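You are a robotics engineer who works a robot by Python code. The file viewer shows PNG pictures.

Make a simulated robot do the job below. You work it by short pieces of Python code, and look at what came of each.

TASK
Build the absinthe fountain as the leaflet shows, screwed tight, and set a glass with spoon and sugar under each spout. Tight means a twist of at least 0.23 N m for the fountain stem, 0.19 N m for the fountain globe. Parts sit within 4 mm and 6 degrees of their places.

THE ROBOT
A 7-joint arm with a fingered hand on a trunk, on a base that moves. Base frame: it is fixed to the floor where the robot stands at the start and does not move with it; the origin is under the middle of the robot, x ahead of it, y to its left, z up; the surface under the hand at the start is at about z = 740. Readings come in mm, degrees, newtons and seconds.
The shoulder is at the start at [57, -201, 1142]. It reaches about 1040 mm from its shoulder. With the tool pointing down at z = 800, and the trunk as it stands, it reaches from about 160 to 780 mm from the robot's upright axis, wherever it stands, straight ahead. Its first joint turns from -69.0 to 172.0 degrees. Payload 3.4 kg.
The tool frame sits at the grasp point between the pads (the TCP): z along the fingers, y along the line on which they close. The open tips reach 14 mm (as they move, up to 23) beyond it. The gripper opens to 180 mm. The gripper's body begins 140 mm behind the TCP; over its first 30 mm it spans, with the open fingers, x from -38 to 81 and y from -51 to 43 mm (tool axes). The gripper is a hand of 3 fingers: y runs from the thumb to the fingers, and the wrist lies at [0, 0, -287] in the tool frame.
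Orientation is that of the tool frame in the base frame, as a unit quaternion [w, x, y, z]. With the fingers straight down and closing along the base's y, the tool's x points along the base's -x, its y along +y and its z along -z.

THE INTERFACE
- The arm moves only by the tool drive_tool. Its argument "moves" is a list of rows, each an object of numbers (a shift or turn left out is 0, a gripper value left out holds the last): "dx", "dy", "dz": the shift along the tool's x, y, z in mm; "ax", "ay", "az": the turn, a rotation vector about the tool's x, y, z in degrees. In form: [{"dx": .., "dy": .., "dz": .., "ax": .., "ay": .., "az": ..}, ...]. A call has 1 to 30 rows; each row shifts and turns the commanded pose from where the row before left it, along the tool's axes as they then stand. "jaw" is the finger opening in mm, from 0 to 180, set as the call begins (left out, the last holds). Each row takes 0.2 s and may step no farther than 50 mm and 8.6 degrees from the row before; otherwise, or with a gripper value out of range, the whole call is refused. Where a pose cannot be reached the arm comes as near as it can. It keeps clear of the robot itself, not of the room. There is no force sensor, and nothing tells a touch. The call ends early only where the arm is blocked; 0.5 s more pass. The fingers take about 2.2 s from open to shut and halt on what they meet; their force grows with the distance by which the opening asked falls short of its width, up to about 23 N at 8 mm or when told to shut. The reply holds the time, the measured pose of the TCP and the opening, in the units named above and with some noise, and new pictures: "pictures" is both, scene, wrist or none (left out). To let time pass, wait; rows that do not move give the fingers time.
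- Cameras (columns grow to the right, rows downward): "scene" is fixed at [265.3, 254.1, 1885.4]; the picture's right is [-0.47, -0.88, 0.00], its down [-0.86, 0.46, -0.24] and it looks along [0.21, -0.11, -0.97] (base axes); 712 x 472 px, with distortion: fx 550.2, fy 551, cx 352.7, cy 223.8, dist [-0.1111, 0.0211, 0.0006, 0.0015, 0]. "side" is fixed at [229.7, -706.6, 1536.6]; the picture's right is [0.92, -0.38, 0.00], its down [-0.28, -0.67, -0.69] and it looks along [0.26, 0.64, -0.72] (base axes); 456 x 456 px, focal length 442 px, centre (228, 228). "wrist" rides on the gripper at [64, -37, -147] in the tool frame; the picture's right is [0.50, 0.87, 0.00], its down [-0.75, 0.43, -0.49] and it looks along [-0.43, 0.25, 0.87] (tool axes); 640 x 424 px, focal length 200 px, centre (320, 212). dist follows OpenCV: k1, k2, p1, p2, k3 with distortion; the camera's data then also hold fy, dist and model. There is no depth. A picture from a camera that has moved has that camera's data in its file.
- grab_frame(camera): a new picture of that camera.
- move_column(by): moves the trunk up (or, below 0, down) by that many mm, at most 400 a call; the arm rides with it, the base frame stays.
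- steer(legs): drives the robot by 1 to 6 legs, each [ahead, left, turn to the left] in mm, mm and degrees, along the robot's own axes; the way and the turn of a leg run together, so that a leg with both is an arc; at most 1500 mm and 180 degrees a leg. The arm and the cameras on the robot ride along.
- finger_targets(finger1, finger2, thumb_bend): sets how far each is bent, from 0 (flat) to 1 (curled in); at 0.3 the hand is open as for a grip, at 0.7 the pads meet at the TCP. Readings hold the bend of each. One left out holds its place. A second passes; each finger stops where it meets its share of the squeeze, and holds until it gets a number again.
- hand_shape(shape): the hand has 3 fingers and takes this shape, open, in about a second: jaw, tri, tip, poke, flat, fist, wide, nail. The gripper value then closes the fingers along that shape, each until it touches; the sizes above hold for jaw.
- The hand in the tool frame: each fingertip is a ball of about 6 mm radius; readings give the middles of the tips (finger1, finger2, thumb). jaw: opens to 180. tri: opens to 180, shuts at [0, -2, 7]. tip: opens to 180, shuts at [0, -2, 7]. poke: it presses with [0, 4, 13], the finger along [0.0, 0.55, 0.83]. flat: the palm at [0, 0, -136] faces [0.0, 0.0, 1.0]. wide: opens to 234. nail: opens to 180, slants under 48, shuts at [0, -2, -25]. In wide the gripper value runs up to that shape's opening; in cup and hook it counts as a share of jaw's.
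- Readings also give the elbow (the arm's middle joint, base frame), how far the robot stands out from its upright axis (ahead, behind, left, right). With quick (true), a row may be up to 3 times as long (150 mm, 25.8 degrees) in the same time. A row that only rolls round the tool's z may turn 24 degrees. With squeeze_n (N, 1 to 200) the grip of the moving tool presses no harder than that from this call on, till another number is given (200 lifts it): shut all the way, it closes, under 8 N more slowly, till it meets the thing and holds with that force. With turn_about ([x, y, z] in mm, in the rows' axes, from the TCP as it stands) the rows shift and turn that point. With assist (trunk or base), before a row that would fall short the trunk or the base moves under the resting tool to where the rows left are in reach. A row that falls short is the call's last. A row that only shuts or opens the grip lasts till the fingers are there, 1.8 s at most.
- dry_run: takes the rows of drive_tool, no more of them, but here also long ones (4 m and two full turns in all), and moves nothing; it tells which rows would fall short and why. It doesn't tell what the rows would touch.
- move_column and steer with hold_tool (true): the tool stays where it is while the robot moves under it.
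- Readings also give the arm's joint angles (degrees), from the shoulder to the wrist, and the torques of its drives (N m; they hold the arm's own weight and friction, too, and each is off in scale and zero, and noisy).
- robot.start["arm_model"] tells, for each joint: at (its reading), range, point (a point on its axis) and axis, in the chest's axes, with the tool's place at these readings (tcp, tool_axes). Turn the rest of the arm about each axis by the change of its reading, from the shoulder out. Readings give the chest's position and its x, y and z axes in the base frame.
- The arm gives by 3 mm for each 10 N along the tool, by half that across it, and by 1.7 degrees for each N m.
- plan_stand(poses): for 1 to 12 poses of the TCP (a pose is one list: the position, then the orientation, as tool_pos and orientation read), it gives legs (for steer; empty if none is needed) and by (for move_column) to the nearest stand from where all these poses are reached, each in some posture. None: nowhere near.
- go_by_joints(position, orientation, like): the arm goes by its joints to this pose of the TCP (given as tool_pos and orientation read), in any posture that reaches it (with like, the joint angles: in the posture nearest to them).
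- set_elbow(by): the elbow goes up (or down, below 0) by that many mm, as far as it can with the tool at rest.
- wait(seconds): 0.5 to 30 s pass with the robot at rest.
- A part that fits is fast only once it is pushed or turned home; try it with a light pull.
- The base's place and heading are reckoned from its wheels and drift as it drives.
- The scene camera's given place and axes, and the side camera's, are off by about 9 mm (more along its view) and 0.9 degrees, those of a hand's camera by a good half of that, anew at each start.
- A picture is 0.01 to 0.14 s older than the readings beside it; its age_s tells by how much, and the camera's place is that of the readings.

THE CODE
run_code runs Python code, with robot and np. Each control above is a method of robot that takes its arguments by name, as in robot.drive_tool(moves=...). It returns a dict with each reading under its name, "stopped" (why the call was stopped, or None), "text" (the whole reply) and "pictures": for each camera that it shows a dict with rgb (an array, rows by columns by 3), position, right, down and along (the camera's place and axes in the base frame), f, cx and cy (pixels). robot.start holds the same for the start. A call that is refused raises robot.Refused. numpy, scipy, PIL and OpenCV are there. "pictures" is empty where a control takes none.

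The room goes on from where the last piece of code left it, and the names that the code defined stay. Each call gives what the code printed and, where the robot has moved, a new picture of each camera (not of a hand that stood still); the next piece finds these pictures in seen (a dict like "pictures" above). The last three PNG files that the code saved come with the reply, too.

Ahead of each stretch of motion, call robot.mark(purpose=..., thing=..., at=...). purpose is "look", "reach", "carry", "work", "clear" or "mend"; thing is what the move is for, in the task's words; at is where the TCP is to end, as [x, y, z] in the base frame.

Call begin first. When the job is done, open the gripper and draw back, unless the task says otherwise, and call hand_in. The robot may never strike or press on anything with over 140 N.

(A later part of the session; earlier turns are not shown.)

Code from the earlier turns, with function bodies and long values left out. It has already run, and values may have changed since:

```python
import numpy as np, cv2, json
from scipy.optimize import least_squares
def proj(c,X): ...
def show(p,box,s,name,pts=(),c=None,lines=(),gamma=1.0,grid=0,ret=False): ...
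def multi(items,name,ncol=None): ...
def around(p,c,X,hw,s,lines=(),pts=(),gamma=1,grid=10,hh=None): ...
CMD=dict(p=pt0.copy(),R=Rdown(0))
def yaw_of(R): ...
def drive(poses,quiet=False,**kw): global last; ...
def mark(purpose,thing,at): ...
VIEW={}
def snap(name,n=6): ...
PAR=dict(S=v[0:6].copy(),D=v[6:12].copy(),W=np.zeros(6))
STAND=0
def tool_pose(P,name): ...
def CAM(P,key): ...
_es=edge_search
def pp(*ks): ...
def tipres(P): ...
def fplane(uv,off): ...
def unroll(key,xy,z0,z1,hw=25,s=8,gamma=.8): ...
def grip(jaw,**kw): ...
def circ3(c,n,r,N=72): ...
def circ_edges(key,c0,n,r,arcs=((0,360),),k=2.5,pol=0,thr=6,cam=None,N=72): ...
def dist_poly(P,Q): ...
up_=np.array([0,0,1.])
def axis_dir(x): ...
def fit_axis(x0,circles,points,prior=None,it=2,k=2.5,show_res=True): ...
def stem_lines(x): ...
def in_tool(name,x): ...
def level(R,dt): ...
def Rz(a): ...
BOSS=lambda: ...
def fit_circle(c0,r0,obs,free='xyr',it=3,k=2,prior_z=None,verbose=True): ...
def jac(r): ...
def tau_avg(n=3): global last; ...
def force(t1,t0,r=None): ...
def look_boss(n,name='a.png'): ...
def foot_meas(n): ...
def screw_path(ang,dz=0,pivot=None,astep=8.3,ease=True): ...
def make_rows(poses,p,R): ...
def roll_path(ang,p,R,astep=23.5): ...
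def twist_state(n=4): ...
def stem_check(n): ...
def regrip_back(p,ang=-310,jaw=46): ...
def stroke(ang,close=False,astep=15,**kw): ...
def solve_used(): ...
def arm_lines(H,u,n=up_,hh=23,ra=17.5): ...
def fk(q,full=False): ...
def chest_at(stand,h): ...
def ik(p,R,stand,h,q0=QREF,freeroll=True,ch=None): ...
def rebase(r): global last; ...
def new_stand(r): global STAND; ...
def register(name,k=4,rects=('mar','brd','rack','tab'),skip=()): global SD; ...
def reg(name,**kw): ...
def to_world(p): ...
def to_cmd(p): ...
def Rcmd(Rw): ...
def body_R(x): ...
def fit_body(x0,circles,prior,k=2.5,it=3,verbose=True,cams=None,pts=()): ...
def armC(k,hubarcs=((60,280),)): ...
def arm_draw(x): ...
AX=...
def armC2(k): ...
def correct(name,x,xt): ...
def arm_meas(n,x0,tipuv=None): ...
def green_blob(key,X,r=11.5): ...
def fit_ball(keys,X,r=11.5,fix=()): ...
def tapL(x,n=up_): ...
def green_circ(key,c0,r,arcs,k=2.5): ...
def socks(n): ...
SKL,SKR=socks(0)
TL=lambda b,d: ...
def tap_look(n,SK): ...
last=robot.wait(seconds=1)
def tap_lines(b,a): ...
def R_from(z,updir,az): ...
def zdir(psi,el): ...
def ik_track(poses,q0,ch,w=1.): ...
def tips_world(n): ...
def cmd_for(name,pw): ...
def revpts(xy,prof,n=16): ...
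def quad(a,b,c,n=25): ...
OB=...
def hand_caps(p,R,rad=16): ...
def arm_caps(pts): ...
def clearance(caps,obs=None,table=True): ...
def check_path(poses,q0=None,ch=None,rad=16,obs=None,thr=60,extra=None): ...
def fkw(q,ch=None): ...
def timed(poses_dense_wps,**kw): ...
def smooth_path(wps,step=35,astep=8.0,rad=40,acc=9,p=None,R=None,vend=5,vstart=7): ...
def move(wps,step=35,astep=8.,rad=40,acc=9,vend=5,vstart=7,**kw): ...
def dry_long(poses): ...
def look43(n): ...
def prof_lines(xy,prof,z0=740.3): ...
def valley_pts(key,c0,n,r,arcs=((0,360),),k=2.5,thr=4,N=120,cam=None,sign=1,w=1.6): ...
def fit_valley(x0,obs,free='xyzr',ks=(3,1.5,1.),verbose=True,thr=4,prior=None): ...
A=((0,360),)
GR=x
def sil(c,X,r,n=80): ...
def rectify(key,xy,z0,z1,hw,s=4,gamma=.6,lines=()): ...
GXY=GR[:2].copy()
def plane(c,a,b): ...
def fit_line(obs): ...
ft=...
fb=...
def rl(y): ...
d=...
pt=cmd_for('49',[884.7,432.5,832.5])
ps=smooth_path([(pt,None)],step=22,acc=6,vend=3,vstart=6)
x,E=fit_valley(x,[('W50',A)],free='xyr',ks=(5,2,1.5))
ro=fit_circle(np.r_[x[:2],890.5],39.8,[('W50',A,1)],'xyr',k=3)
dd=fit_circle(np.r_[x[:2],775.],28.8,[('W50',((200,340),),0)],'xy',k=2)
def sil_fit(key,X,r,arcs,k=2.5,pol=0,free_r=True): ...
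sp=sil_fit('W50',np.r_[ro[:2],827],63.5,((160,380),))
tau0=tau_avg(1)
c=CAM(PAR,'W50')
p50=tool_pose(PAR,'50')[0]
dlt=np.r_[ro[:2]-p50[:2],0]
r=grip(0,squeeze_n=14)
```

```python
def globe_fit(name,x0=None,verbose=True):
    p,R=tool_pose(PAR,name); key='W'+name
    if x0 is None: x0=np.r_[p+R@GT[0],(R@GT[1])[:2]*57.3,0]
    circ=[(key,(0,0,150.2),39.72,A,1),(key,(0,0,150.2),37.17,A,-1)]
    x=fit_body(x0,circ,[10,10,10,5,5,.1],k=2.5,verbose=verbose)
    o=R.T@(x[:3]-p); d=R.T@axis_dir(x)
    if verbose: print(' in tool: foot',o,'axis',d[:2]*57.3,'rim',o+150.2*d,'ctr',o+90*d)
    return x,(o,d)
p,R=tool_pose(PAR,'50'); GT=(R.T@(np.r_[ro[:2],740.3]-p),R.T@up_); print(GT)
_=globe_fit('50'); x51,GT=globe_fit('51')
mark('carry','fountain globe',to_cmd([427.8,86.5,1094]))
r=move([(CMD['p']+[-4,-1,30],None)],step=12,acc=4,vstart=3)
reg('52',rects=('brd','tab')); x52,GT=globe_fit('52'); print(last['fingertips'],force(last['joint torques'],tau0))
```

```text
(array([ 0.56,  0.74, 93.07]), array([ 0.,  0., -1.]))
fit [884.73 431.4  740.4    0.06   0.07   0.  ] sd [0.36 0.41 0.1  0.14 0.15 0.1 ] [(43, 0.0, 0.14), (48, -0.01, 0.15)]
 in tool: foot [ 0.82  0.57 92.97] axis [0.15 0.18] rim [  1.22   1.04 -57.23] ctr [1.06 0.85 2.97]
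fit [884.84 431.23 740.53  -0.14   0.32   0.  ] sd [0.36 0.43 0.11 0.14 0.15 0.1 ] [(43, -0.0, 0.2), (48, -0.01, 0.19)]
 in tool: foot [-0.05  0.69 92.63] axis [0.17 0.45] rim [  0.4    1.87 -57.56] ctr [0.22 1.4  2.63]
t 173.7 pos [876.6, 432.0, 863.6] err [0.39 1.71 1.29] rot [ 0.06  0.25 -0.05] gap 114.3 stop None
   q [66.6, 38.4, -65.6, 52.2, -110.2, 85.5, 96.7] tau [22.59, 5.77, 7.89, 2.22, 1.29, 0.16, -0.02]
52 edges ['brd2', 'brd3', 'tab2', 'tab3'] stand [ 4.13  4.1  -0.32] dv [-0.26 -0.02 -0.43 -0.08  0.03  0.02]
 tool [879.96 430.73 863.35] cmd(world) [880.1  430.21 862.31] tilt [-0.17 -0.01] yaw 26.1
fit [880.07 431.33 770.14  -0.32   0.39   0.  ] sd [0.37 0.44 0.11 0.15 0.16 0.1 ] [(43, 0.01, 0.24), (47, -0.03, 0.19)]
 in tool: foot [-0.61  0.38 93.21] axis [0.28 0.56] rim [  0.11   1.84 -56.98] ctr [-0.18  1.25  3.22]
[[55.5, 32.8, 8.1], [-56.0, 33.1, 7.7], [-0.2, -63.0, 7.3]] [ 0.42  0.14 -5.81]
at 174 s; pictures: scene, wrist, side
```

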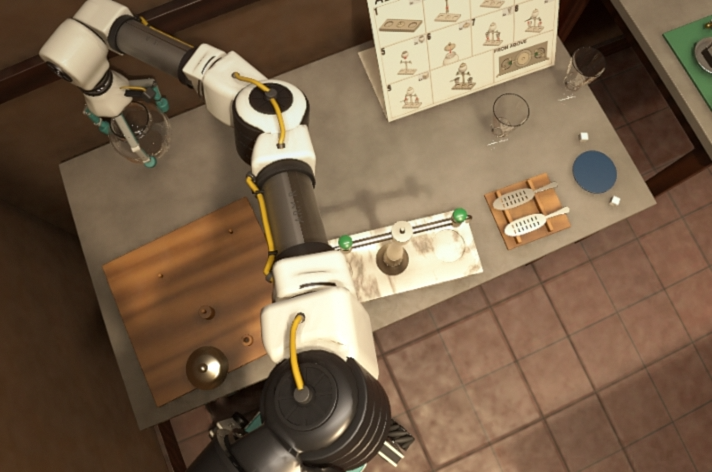

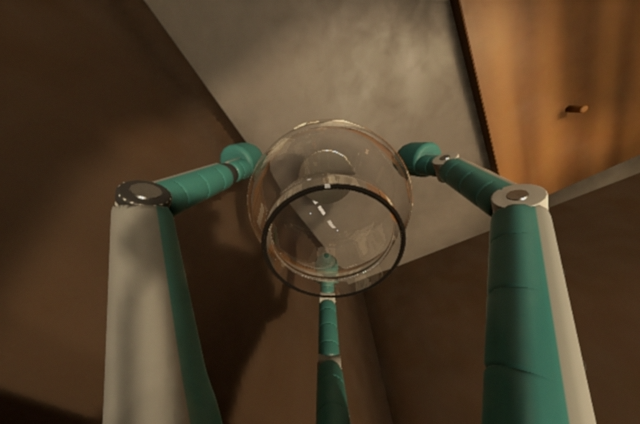

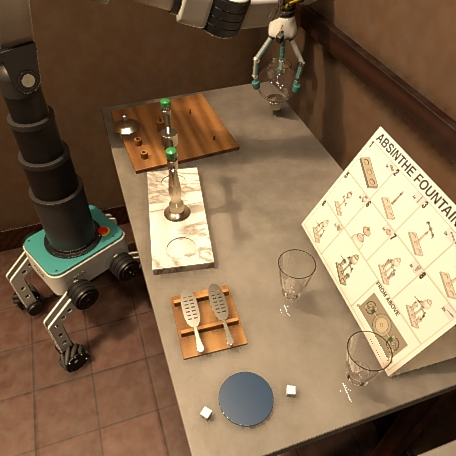

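```python
r=robot.move_column(by=95); print(r['stopped']); rebase(r)
del OB['globe']
def globe_caps(p,R): return [(p+R@[0,0,3],p+R@[0,0,3],63,'globe'),(p+R@[0,0,60],p+R@[0,0,78],18,'foot')]
for roll in (150,170,190):
    wps=[(to_cmd([760,350,1100]),roll*.25),(to_cmd([520,140,1150]),roll*.6),(to_cmd([427.8,86.5,1135]),roll*.15)]
    ps=smooth_path(wps,step=34,rad=70,acc=6,vend=4)
    print(roll, yaw_of(ps[-1][1])); tr=check_path(ps,rad=65,extra=globe_caps)
```

```text
None
t 175.6 pos [876.3, 429.5, 957.3] err [-0.    0.18 -0.44] rot [-0.01 -0.04  0.02] gap 114.3 stop None
   q [67.6, 38.3, -68.5, 51.3, -108.1, 84.6, 96.7] tau [23.38, 6.04, 7.66, 2.07, 1.2, 0.23, 0.04]
   base [138.1, 470.0, 22.5] chest [146.9, 468.9, 1404.2] elbow [595.5, 213.8, 1294.4] travel [-513.0, 29.0] yaw 26.3 tilt [-0.29  0.07]
150 176.32989459074292
n 25 max ik err 0.0 end q [ 80. 138. -84. 135. -85.  85. -67.] elbow [ 103.  -66. 1451.] min elbow z 1293
{'stem': (22, 'foot', 24), 'arm': (46, 'foot', 24), 'rail': (34, 'fing', 0), 'wall': (40, 'wrist', 0)}
170 -163.67010540925708
n 27 max ik err 0.0 end q [ 81. 138. -84. 135. -85.  85. -87.] elbow [ 102.  -67. 1449.] min elbow z 1293
{'stem': (22, 'foot', 26), 'arm': (46, 'foot', 26), 'rail': (34, 'fing', 0), 'wall': (40, 'wrist', 0)}
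190 -143.67010540925708
n 29 max ik err 0.0 end q [  82.  138.  -84.  135.  -86.   86. -107.] elbow [ 102.  -67. 1446.] min elbow z 1293
{'stem': (22, 'foot', 27), 'arm': (46, 'foot', 28), 'rail': (34, 'fing', 0), 'wall': (40, 'wrist', 0)}
at 176 s; pictures: scene, wrist, side
```

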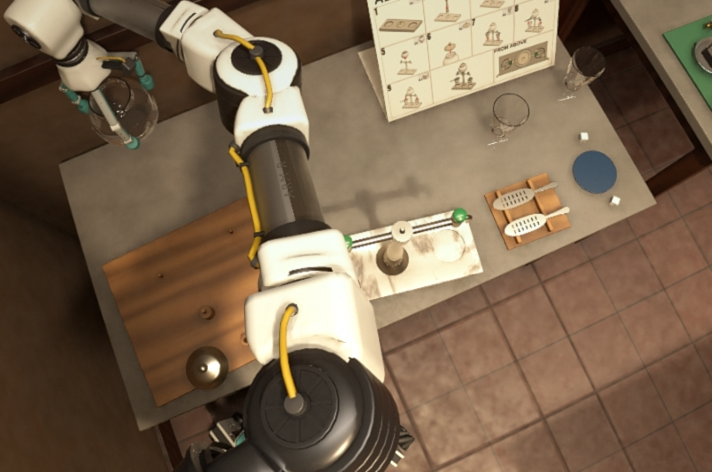

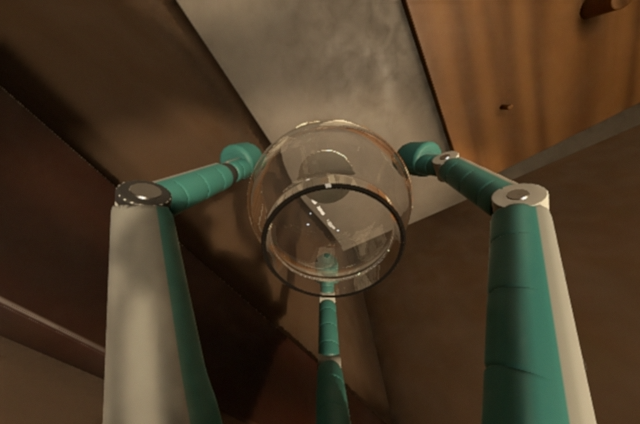

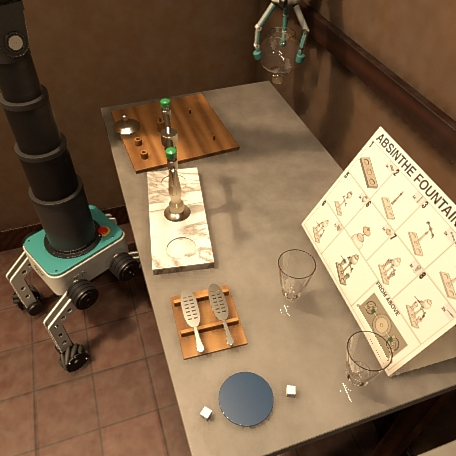

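```python
roll=232
wps=[(to_cmd([770,355,1090]),roll*.22),(to_cmd([560,150,1150]),roll*.58),(to_cmd([470,92,1140]),roll*.20)]
ps=smooth_path(wps,step=34,rad=70,acc=6,vend=4,astep=8.5); tr=check_path(ps,rad=65,extra=globe_caps)
dry_long(ps)
r=drive(ps); print(r['elbow'],r['chest position'])
reg('53'); x53,GT=globe_fit('53')
c=CAM(PAR,'W53')
show(VIEW['53']['W'],(160,40,500,330),4,'a.png',c=c,lines=[circ3(np.r_[AX[:2],1016.7],up_,4),circ3(np.r_[AX[:2],1000.7],up_,17.5)],gamma=.8,grid=20)
```

```text
n 33 max ik err 0.0 end q [  81.  130.  -82.  130.  -85.   87. -145.] elbow [ 154.  -83. 1441.] min elbow z 1293
{'stem': (42, 'foot', 32), 'rail': (34, 'fing', 0), 'wall': (40, 'wrist', 0)}
every row is in reach
fingertips at the last pose, as now bent (base frame): [[510.0, 138.0, 1132.0], [489.0, 29.0, 1132.0], [406.0, 103.0, 1131.0]]
t 183.0 pos [481.4, 99.8, 1141.8] err [-0.68  0.87  0.23] rot [-0.14 -0.16 -0.02] gap 113.6 stop None
   q [72.6, 127.5, -77.2, 130.8, -83.4, 81.9, -134.5] tau [-2.01, 6.45, 7.95, -2.33, 1.26, 0.1, 0.05]
t 184.2 pos [466.8, 91.0, 1139.2] err [-1.23  1.24 -0.8 ] rot [ 0.09 -0.28 -0.1 ] gap 113.2 stop None
   q [73.3, 130.9, -78.8, 131.5, -83.2, 81.2, -144.6] tau [-2.82, 5.74, 7.82, -1.79, 1.24, 0.11, 0.04]
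[156.3, -76.5, 1476.3] [142.6, 464.2, 1406.1]
53 edges ['mar0', 'mar2', 'mar3', 'brd1', 'brd2', 'rack0', 'tab0', 'tab1', 'tab2'] stand [ 4.04  3.73 -0.31] dv [-0.35 -0.62  0.31  0.08 -0.01  0.04]
 tool [ 468.78   91.8  1139.64] cmd(world) [ 470.01   91.71 1140.  ] tilt [0.41 0.16] yaw -102.1
fit [ 469.15   91.56 1046.23    0.47   -0.09    0.  ] sd [0.38 0.42 0.11 0.15 0.15 0.1 ] [(47, -0.08, 0.19), (46, 0.07, 0.25)]
 in tool: foot [-0.56 -0.19 93.4 ] axis [0.26 0.85] rim [  0.11   2.04 -56.78] ctr [-0.16  1.15  3.42]
at 184 s; pictures: scene, wrist, side, a.png
```

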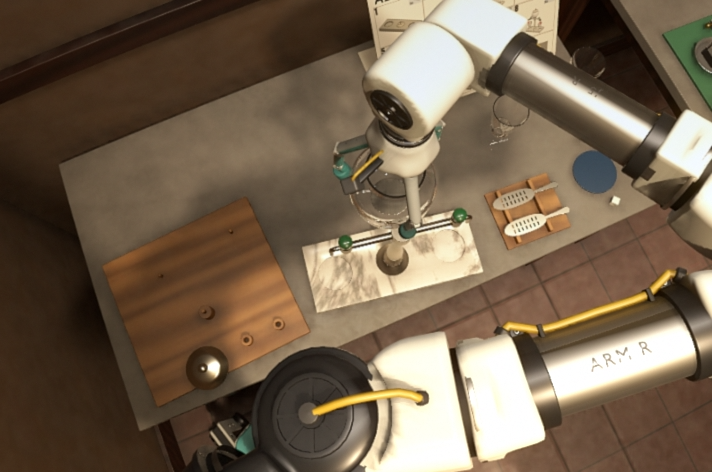

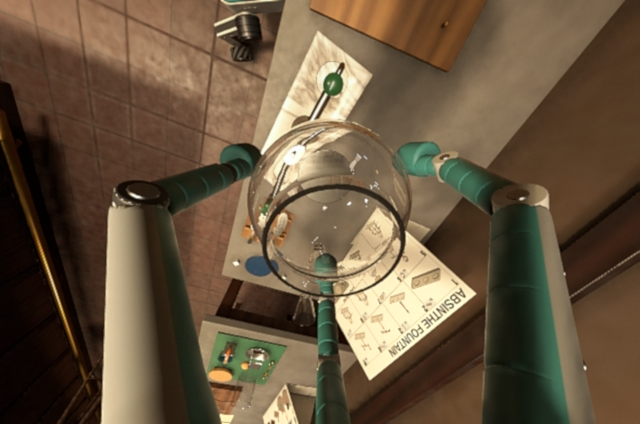

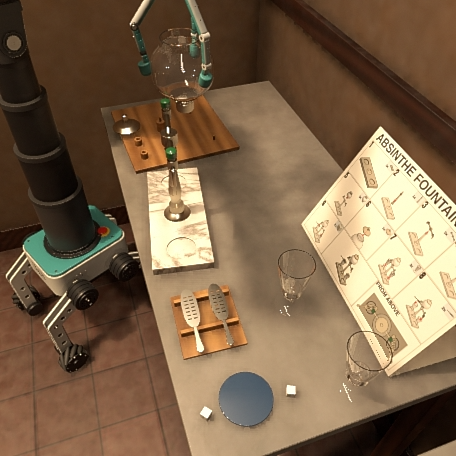

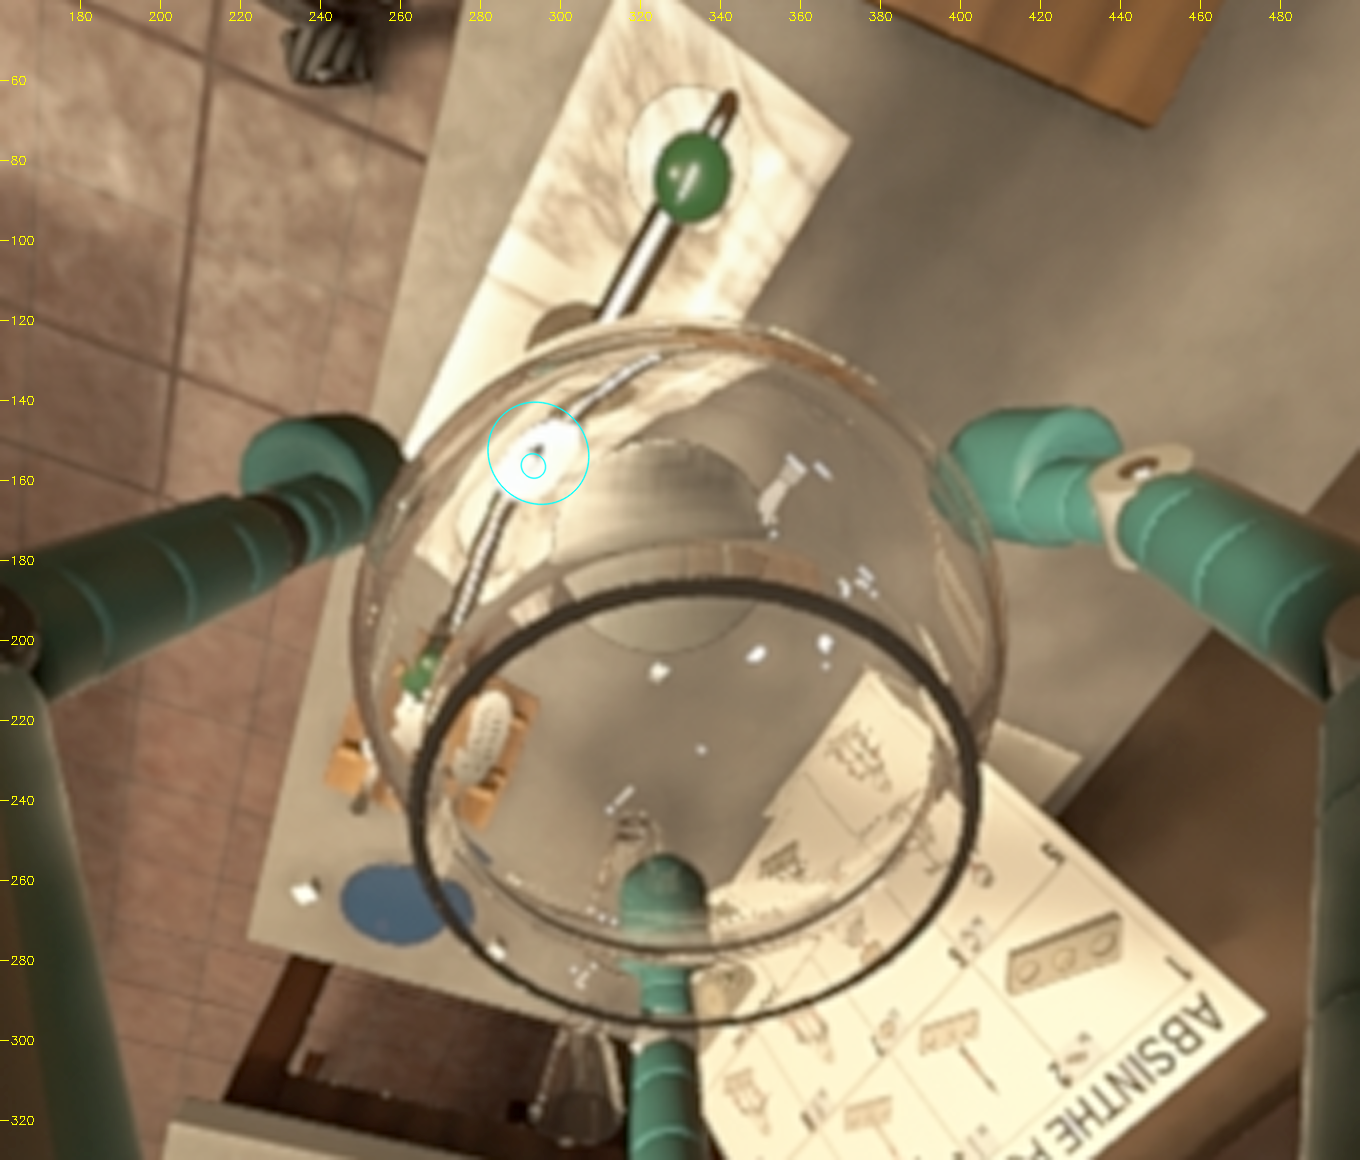

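```python
_es0=_es; MASK=[]
def _es(im,uv,n,k,pol=0):
    o,m=_es0(im,uv,n,k,pol)
    for (u,r_) in MASK: m=m*(np.linalg.norm(uv-np.array(u),axis=1)>r_)
    return o,m
def regm(name,mask=(((330,203),88),((333,240),78)),new=True,**kw):
    global MASK
    if new: snap(name)['stand']=STAND
    MASK=list(mask)
    try: register(name,**kw)
    finally: MASK=[]
regm('53',new=False)
def globe_fit(name,x0=None,verbose=True,disc=True):
    p,R=tool_pose(PAR,name); key='W'+name
    if x0 is None: x0=np.r_[p+R@GT[0],(R@GT[1])[:2]*57.3,0]
    circ=[(key,(0,0,150.2),39.72,A,1),(key,(0,0,150.2),37.17,A,-1)]
    if disc: circ.append((key,(0,0,DZ),28.8,((45,135),),0))
    x=fit_body(x0,circ,[10,10,10,5,5,.1],k=2.5,verbose=verbose)
    o=R.T@(x[:3]-p); d=R.T@axis_dir(x)
    if verbose: print(' in tool: foot',o,'axis',d[:2]*57.3,'rim',o+150.2*d,'ctr',o+90*d)
    return x,(o,d)
# disc height from view 49 (globe upright on the table)
d49=fit_circle(np.r_[884.68,432.53,775],28.8,[('W49',((0,180),),0)],'zr'); 
d50=fit_circle(np.r_[884.89,431.7,775],28.8,[('W50',((45,135),),0)],'z')
DZ=d49[2]-740.3
x53,GT=globe_fit('53',disc=False); x53b,GTb=globe_fit('53')
g=green_circ('W53',np.r_[SKL[:2],1020.5],11,A); 
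for k in ('W35','W36','W48'):
    try: print(k); green_circ(k,np.r_[SKL[:2],1020.5],11,A)
    except Exception as e: print(e)
c=CAM(PAR,'D53'); Rb=body_R(x53)
ls=[circ3(x53[:3]+Rb@[0,0,z],Rb[:,2],r_) for r_,z in((18,0),(28.8,DZ),(38.5,150.2))]+[circ3(np.r_[AX[:2],1016.7],up_,4),circ3(np.r_[AX[:2],1000.7],up_,17.5)]
multi([around(VIEW['53']['D'],c,np.r_[455,88,1090],45,9,gamma=.7,hh=60),around(VIEW['53']['D'],c,np.r_[455,88,1090],45,9,lines=ls,gamma=.7,hh=60)],'a.png')
```

```text
53 edges ['mar0', 'mar2', 'mar3', 'brd1', 'brd2', 'tab0', 'tab1', 'tab2'] stand [ 4.05  3.75 -0.31] dv [-0.3  -0.54  0.41  0.06 -0.01  0.04]
 tool [ 468.84   91.89 1139.74] cmd(world) [ 470.02   91.73 1140.  ] tilt [0.41 0.15] yaw -102.1
[884.68 432.53 767.64  30.09] sd [1.2  0.29] [(34, 0.02, 0.41)]
[884.89 431.7  775.52  28.8 ] sd [0.32] [(8, 0.18, 0.6)]
fit [ 469.23   91.68 1046.34    0.46   -0.1     0.  ] sd [0.38 0.42 0.11 0.15 0.15 0.1 ] [(47, -0.08, 0.19), (46, 0.07, 0.25)]
 in tool: foot [-0.5  -0.18 93.39] axis [0.23 0.85] rim [  0.11   2.04 -56.79] ctr [-0.14  1.15  3.41]
fit [ 469.99   89.05 1045.85    0.24    0.82    0.  ] sd [0.36 0.32 0.1  0.14 0.11 0.1 ] [(47, -0.09, 0.36), (46, 0.04, 0.36), (11, 0.47, 0.16)]
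 in tool: foot [-2.92  1.11 93.88] axis [1.07 0.43] rim [ -0.1    2.25 -56.28] ctr [-1.23  1.79  3.9 ]
[ 451.09  177.76 1020.5    11.  ] sd [0.1  0.09] [(64, -0.63, 0.5)]
W35
[ 451.61  176.41 1020.5    11.  ] sd [0.06 0.05] [(68, -0.14, 0.35)]
W36
[ 449.8   178.12 1020.5    11.  ] sd [0.04 0.06] [(72, 0.19, 0.26)]
W48
[ 450.54  177.88 1020.5    11.  ] sd [0.06 0.04] [(35, 0.17, 0.4)]
at 184 s; pictures: a.png
```

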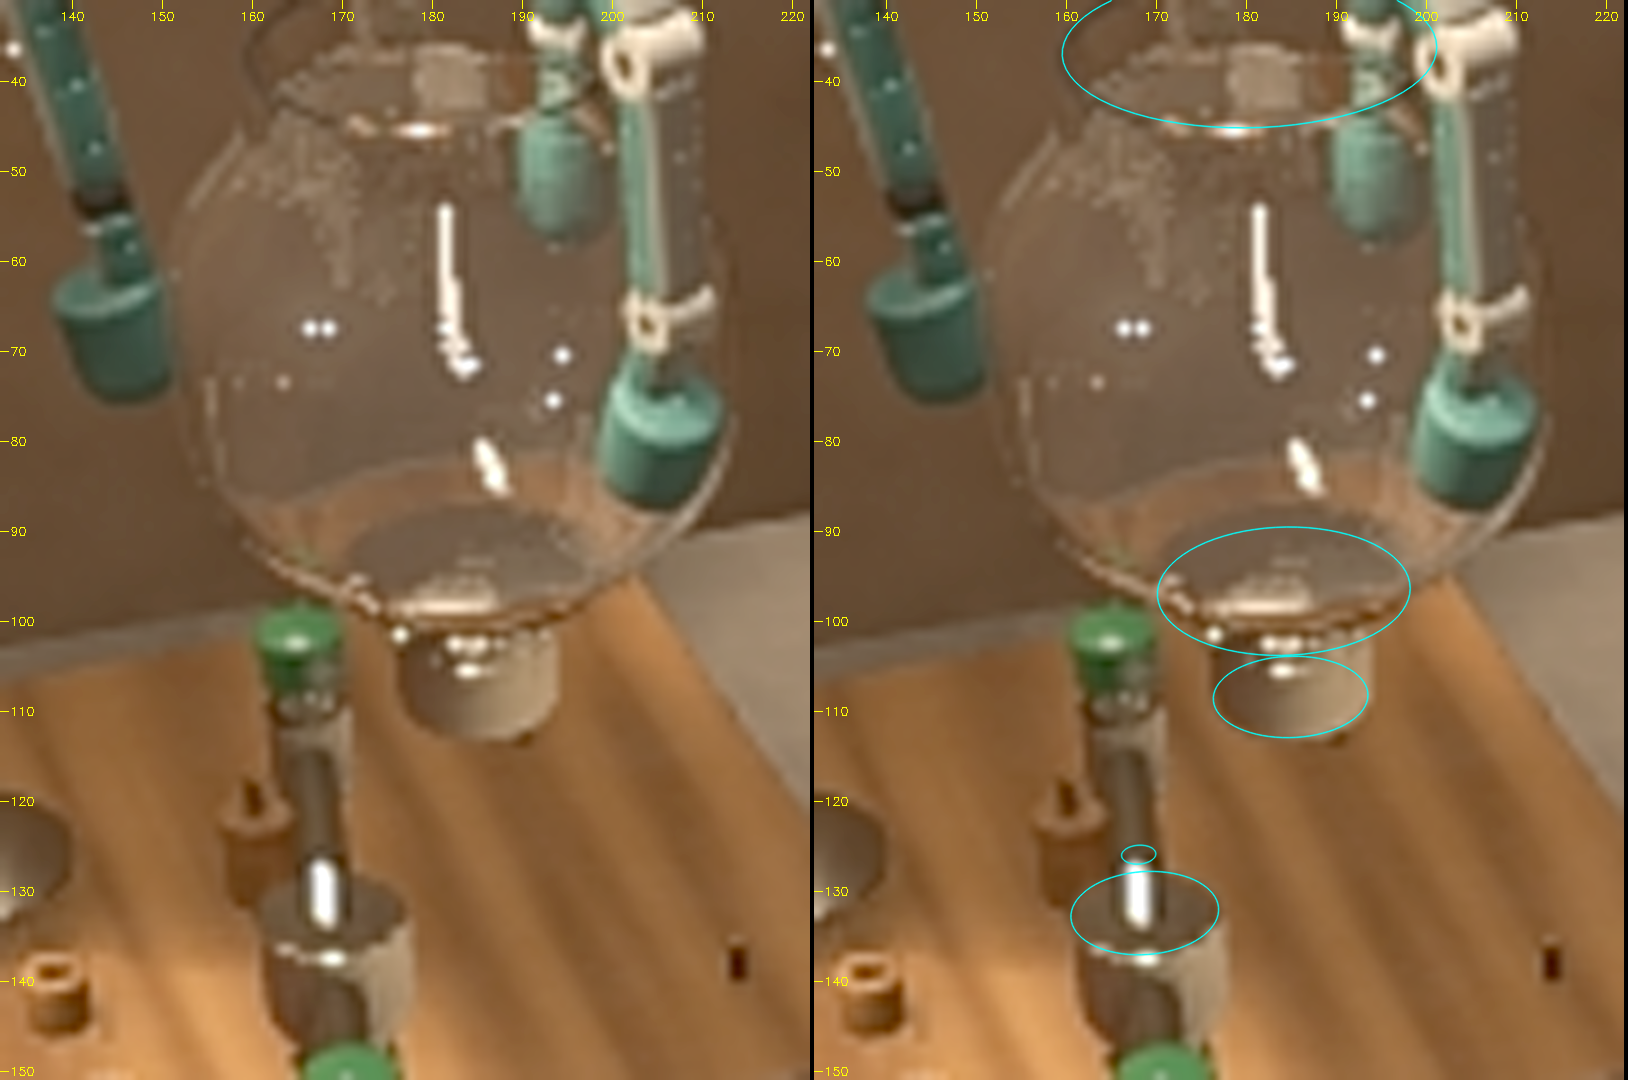

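```python
DZ=35.2
x53b,GTb=globe_fit('53')
xm=(x53+x53b)/2; GT=((GT[0]+GTb[0])/2,(GT[1]+GTb[1])/2)
pn,Rn=correct('53',xm,[AX[0],AX[1],1024,0,0,0])
r=move([(pn+[6,1,12],Rn),(pn,Rn)],step=14,acc=4,rad=10,vstart=5,vend=2)
regm('54'); x54,GT=globe_fit('54'); tau0=tau_avg(1)
def dview(name,x,file='a.png',zc=1030):
    c=CAM(PAR,'D'+name); Rb=body_R(x)
    ls=[circ3(x[:3]+Rb@[0,0,z],Rb[:,2],r_) for r_,z in((18.3,0),)]+[circ3(np.r_[AX[:2],1000.7],up_,17.5)]
    multi([around(VIEW[name]['D'],c,np.r_[AX[:2],zc],22,16,gamma=.7,hh=24),around(VIEW[name]['D'],c,np.r_[AX[:2],zc],22,16,lines=ls,gamma=.7,hh=24)],file)
dview('54',x54)
```

```text
fit [ 469.18   92.55 1046.49    0.46   -0.4     0.  ] sd [0.33 0.25 0.09 0.13 0.09 0.1 ] [(47, -0.08, 0.21), (46, 0.07, 0.28), (11, -0.07, 0.53)]
 in tool: foot [ 0.35 -0.41 93.25] axis [-0.07  0.91] rim [  0.17   1.97 -56.93] ctr [0.24 1.02 3.26]
t 186.2 pos [425.1, 85.5, 1117.6] err [-0.76  1.13  0.02] rot [ 0.05 -0.2  -0.19] gap 113.4 stop None
   q [75.0, 138.5, -85.2, 136.3, -86.6, 77.5, -147.8] tau [-5.17, 5.37, 7.26, -1.41, 1.39, 0.08, 0.03]
54 edges ['mar0', 'mar2', 'mar3', 'brd1', 'brd2', 'tab0', 'tab1', 'tab2'] stand [ 3.94  3.7  -0.3 ] dv [-0.45  0.11 -0.    0.11  0.02  0.1 ]
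 tool [ 426.34   86.4  1117.51] cmd(world) [ 427.78   86.58 1117.58] tilt [0.86 0.06] yaw -102.0
fit [ 427.65   86.51 1024.15   -0.15   -0.19    0.  ] sd [0.34 0.25 0.09 0.13 0.09 0.1 ] [(47, -0.08, 0.22), (48, 0.07, 0.2), (11, -0.12, 0.5)]
 in tool: foot [-0.01 -0.1  93.37] axis [0.02 0.72] rim [  0.04   1.8  -56.82] ctr [0.02 1.04 3.38]
at 186 s; pictures: scene, wrist, side, a.png
```

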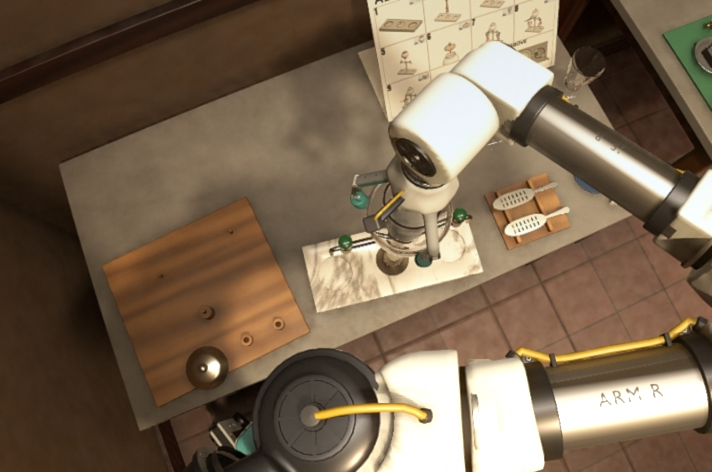

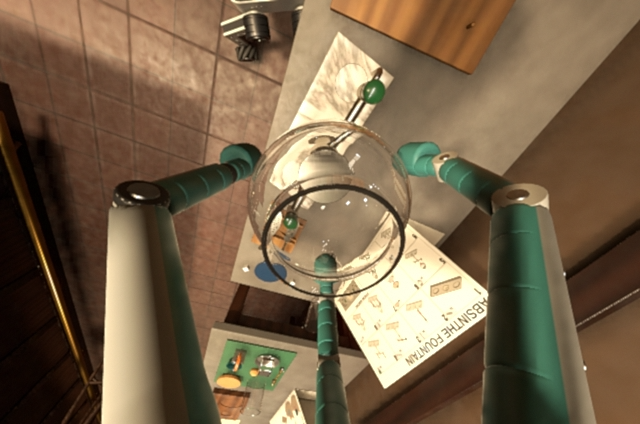

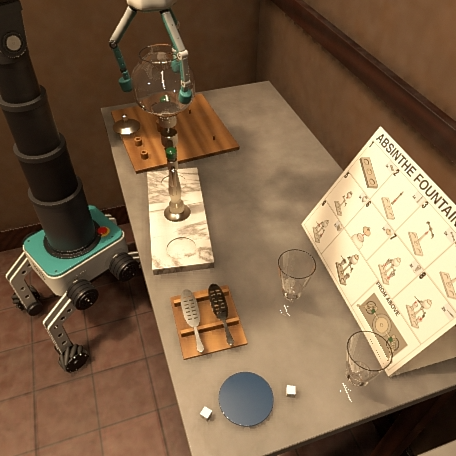

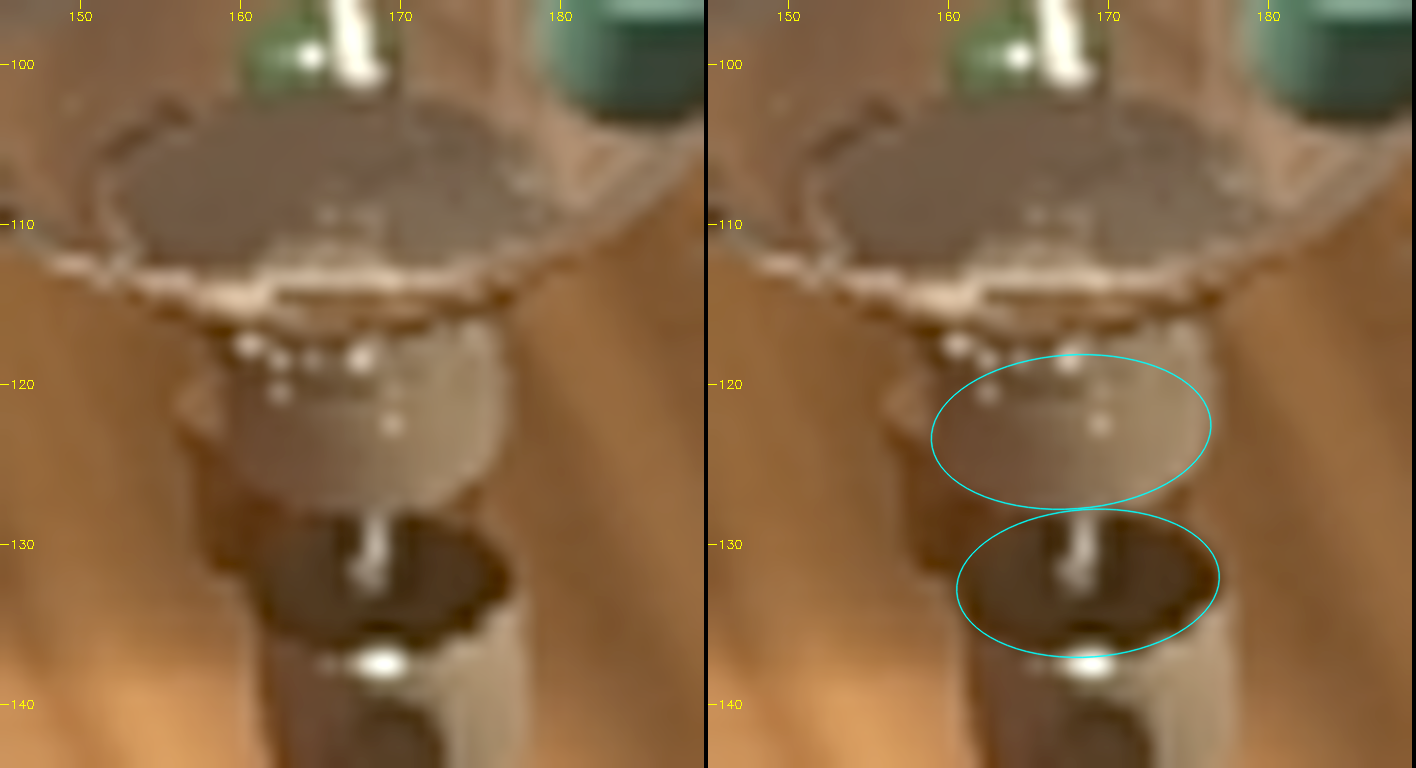

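```python
r=move([(CMD['p']+[0.1,0,-12],None)],step=4,acc=2,vstart=3,vend=2)
regm('55'); x55,GT=globe_fit('55'); print(force(last['joint torques'],tau0),last['fingertips'])
dview('55',x55,zc=1020)
```

```text
t 187.6 pos [425.2, 85.4, 1105.0] err [-0.76  1.03 -0.58] rot [-0.02 -0.11 -0.19] gap 113.4 stop None
   q [74.8, 137.8, -87.5, 136.3, -88.4, 75.7, -147.1] tau [-5.02, 4.65, 7.18, -1.19, 1.16, -0.01, 0.09]
55 edges ['mar0', 'mar2', 'mar3', 'brd1', 'brd2', 'tab0', 'tab1', 'tab2'] stand [ 3.93  3.62 -0.29] dv [-0.02 -0.15  0.52 -0.   -0.03  0.02]
 tool [ 426.63   86.78 1104.67] cmd(world) [ 427.91   86.51 1105.58] tilt [0.82 0.1 ] yaw -102.0
fit [ 427.66   86.81 1011.29    0.06   -0.22    0.  ] sd [0.34 0.28 0.09 0.14 0.1  0.1 ] [(47, -0.09, 0.19), (48, 0.09, 0.2), (10, -0.1, 0.56)]
 in tool: foot [-0.2  -0.28 93.38] axis [0.07 0.88] rim [ -0.01   2.04 -56.8 ] ctr [-0.09  1.11  3.39]
[-0.43  0.02  2.48] [[55.0, 31.9, 7.1], [-56.8, 33.1, 6.6], [-0.2, -63.0, 7.3]]
at 188 s; pictures: scene, wrist, side, a.png
```

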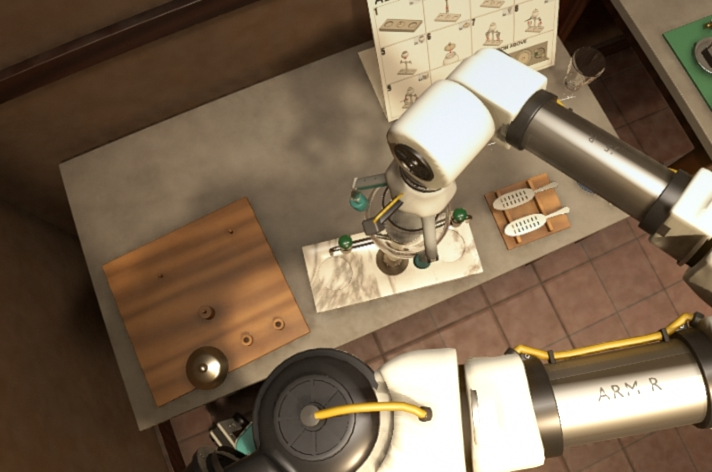

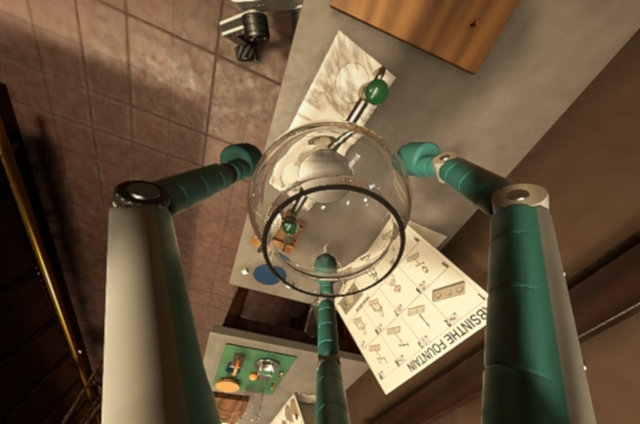

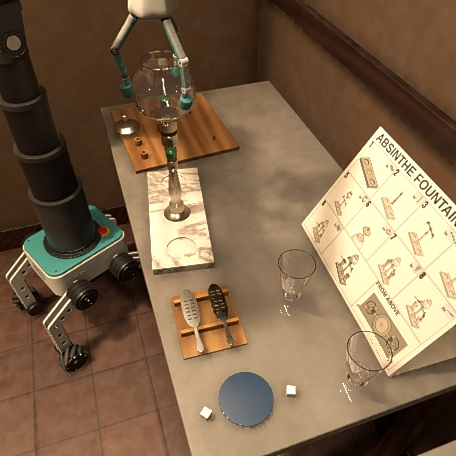

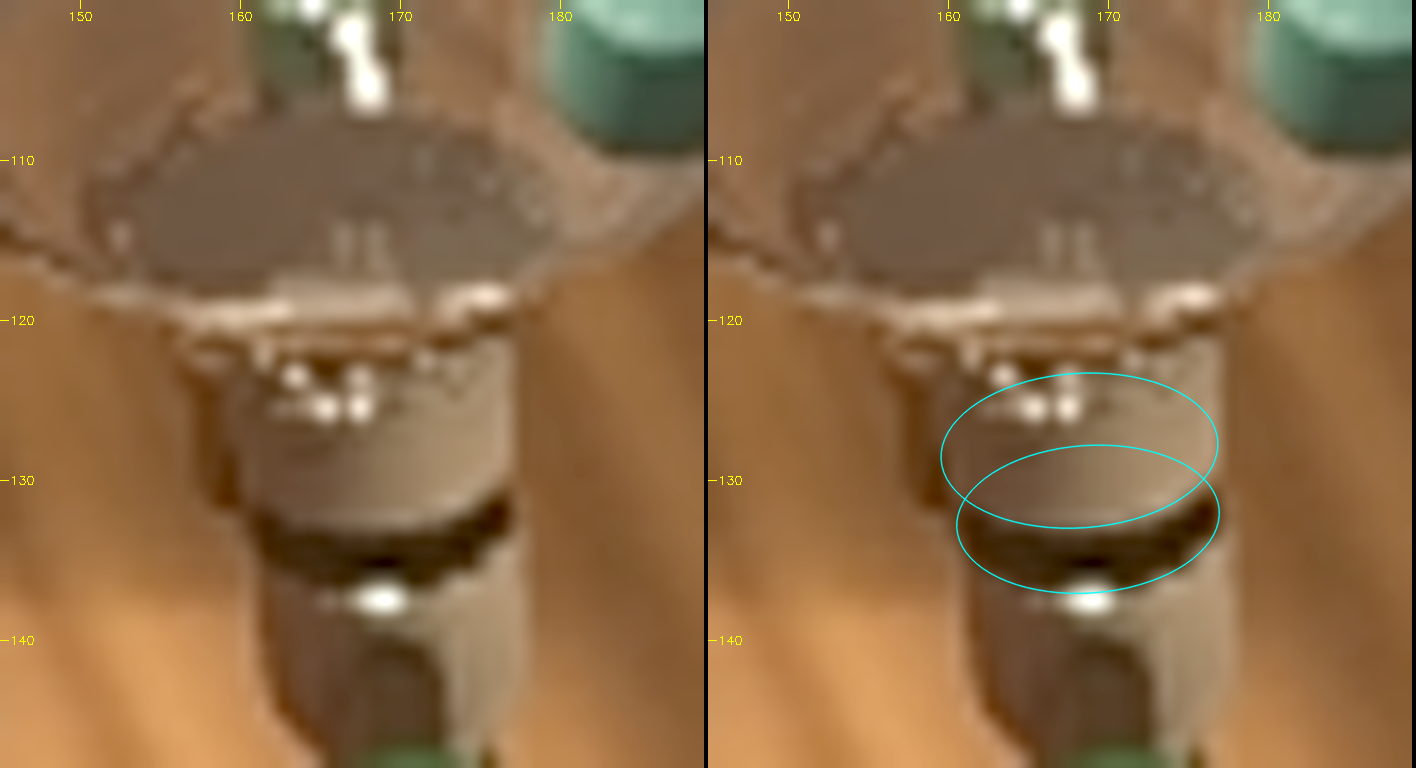

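```python
tau0=np.array(last['joint torques'])
r=move([(CMD['p']+[0,0,-8.5],None)],step=3,acc=2,vstart=3,vend=1.5)
regm('56'); x56,GT=globe_fit('56'); print(force(last['joint torques'],tau0),last['fingertips'])
dview('56',x56,zc=1020)
```

```text
t 189.0 pos [423.7, 84.4, 1098.8] err [-2.26  0.03  1.72] rot [ 0.14 -0.12 -0.26] gap 113.3 stop None
   q [75.8, 137.4, -89.0, 135.9, -89.4, 75.7, -147.1] tau [-5.55, 4.21, 5.37, -1.02, 0.26, 0.07, 0.02]
56 edges ['mar0', 'mar2', 'mar3', 'brd1', 'brd2', 'tab0', 'tab1', 'tab2'] stand [ 3.92  3.66 -0.29] dv [-0.09  0.16  0.63 -0.01  0.01  0.01]
 tool [ 426.37   86.56 1099.61] cmd(world) [ 427.89   86.55 1097.08] tilt [0.79 0.13] yaw -102.1
fit [ 427.37   86.9  1006.9     0.2    -0.3     0.  ] sd [0.34 0.26 0.09 0.13 0.09 0.1 ] [(48, -0.09, 0.23), (48, 0.1, 0.21), (11, -0.11, 0.55)]
 in tool: foot [ 0.06 -0.31 92.71] axis [0.04 1.01] rim [  0.16   2.33 -57.46] ctr [0.12 1.27 2.73]
[-0.24  0.88  9.42] [[56.4, 32.5, 7.3], [-56.8, 33.1, 6.6], [-0.2, -63.0, 7.3]]
at 189 s; pictures: scene, wrist, side, a.png
```

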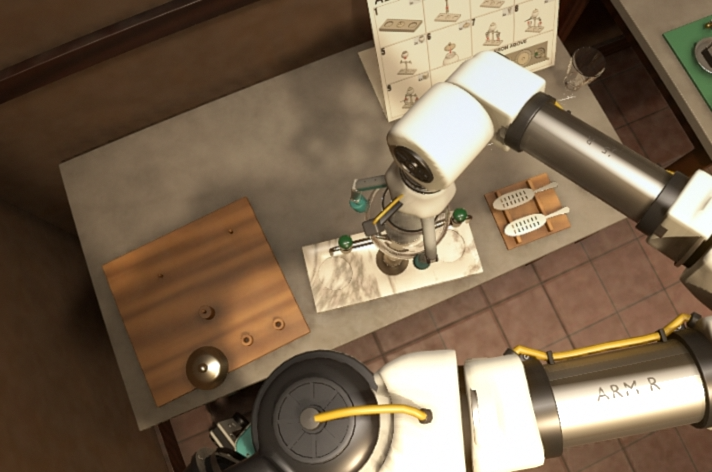

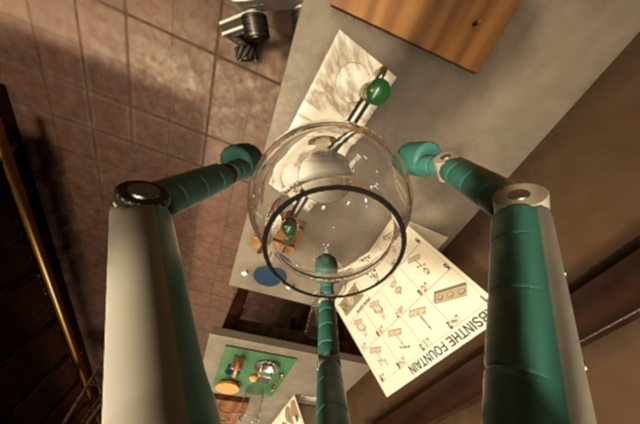

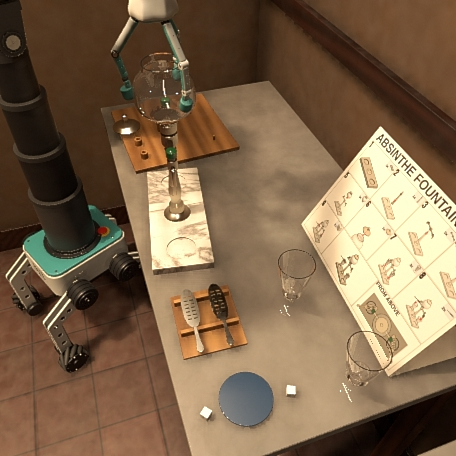

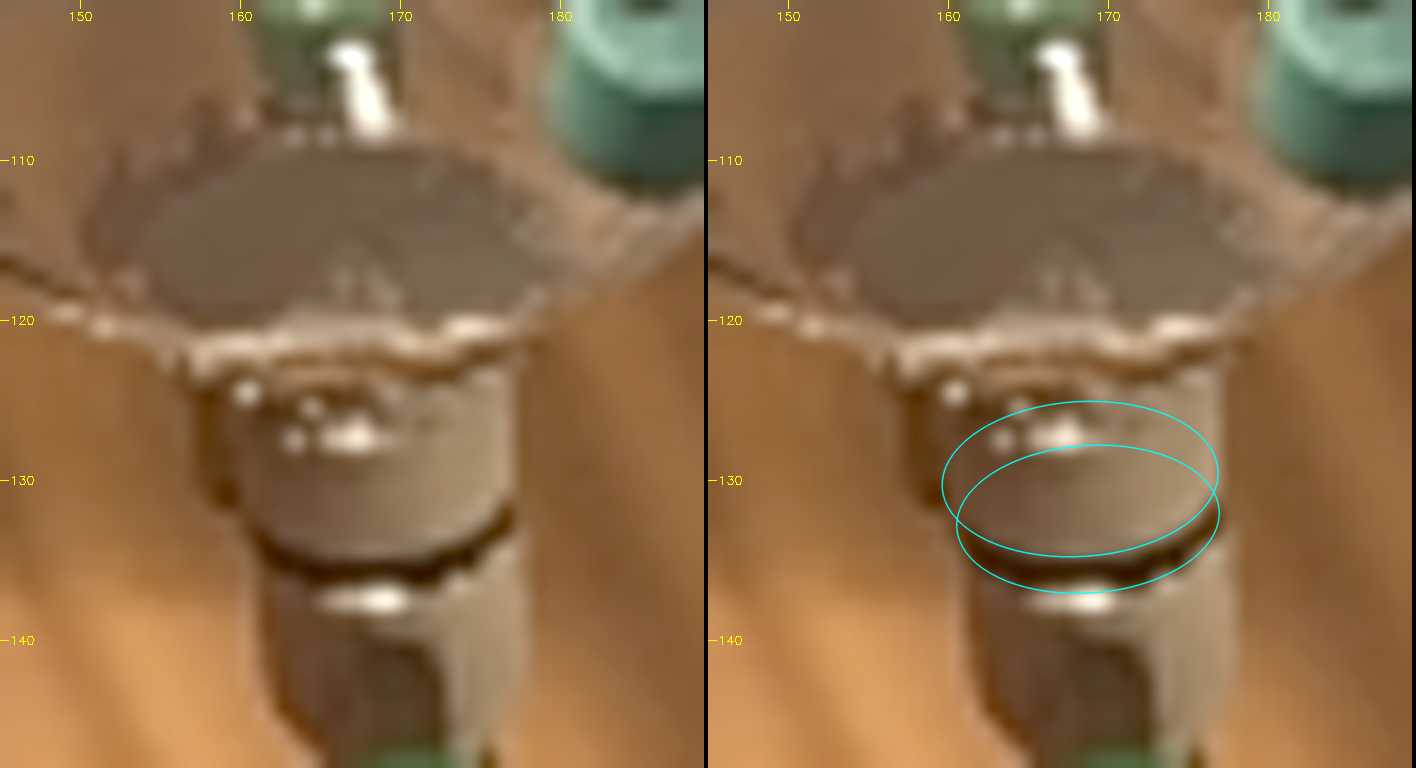

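```python
mark('work','fountain globe',CMD['p'])
piv=np.array([0.1,1.1,0])
ps=screw_path(312,-0.3,piv,astep=8.5)
r=drive(ps)
regm('57'); x57,GT=globe_fit('57'); print(force(last['joint torques'],tau0),last['fingertips']); twist_state(1)
dview('57',x57,zc=1020)
```

```text
t 195.6 pos [427.6, 83.0, 1098.9] err [ 0.26 -0.18  2.06] rot [-0.1  -0.15 -0.06] gap 113.6 stop None
   q [74.7, 136.4, -89.5, 134.6, -88.9, 75.1, 101.1] tau [-5.72, 4.73, 5.24, -0.52, 0.62, -0.18, 0.15]
t 197.8 pos [424.3, 84.0, 1098.6] err [-1.93  0.49  1.82] rot [-0.23  0.    0.18] gap 113.2 stop None
   q [73.9, 137.4, -88.7, 135.4, -88.7, 74.2, 163.9] tau [-4.62, 5.61, 6.51, -1.56, 0.14, -0.07, 0.0]
57 edges ['mar0', 'mar1', 'mar3', 'brd0', 'brd1', 'brd2', 'brd3', 'rack0', 'tab0', 'tab1', 'tab2', 'tab3'] stand [ 3.86  3.65 -0.29] dv [-0.34  0.06  0.3   0.02 -0.02  0.04]
 tool [ 426.42   85.27 1098.25] cmd(world) [ 428.12   85.7  1096.78] tilt [0.59 0.36] yaw -53.7
fit [ 427.43   86.73 1005.32    0.14   -0.15    0.  ] sd [0.22 0.27 0.08 0.08 0.11 0.1 ] [(47, -0.01, 0.21), (45, -0.0, 0.19), (12, -0.03, 0.26)]
 in tool: foot [ 0.67  0.57 92.94] axis [-0.27  0.71] rim [ -0.03   2.42 -57.24] ctr [0.25 1.68 2.95]
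[-1.06  2.12  4.95] [[55.6, 33.9, 7.1], [-56.3, 32.5, 7.2], [-0.2, -63.0, 7.3]]
  tau7 0.000 lag [0.18 0.17] tip az [ 1.37  0.   -0.18] 0.4 F [-1.06  2.12  4.95]
at 198 s; pictures: scene, wrist, side, a.png
```

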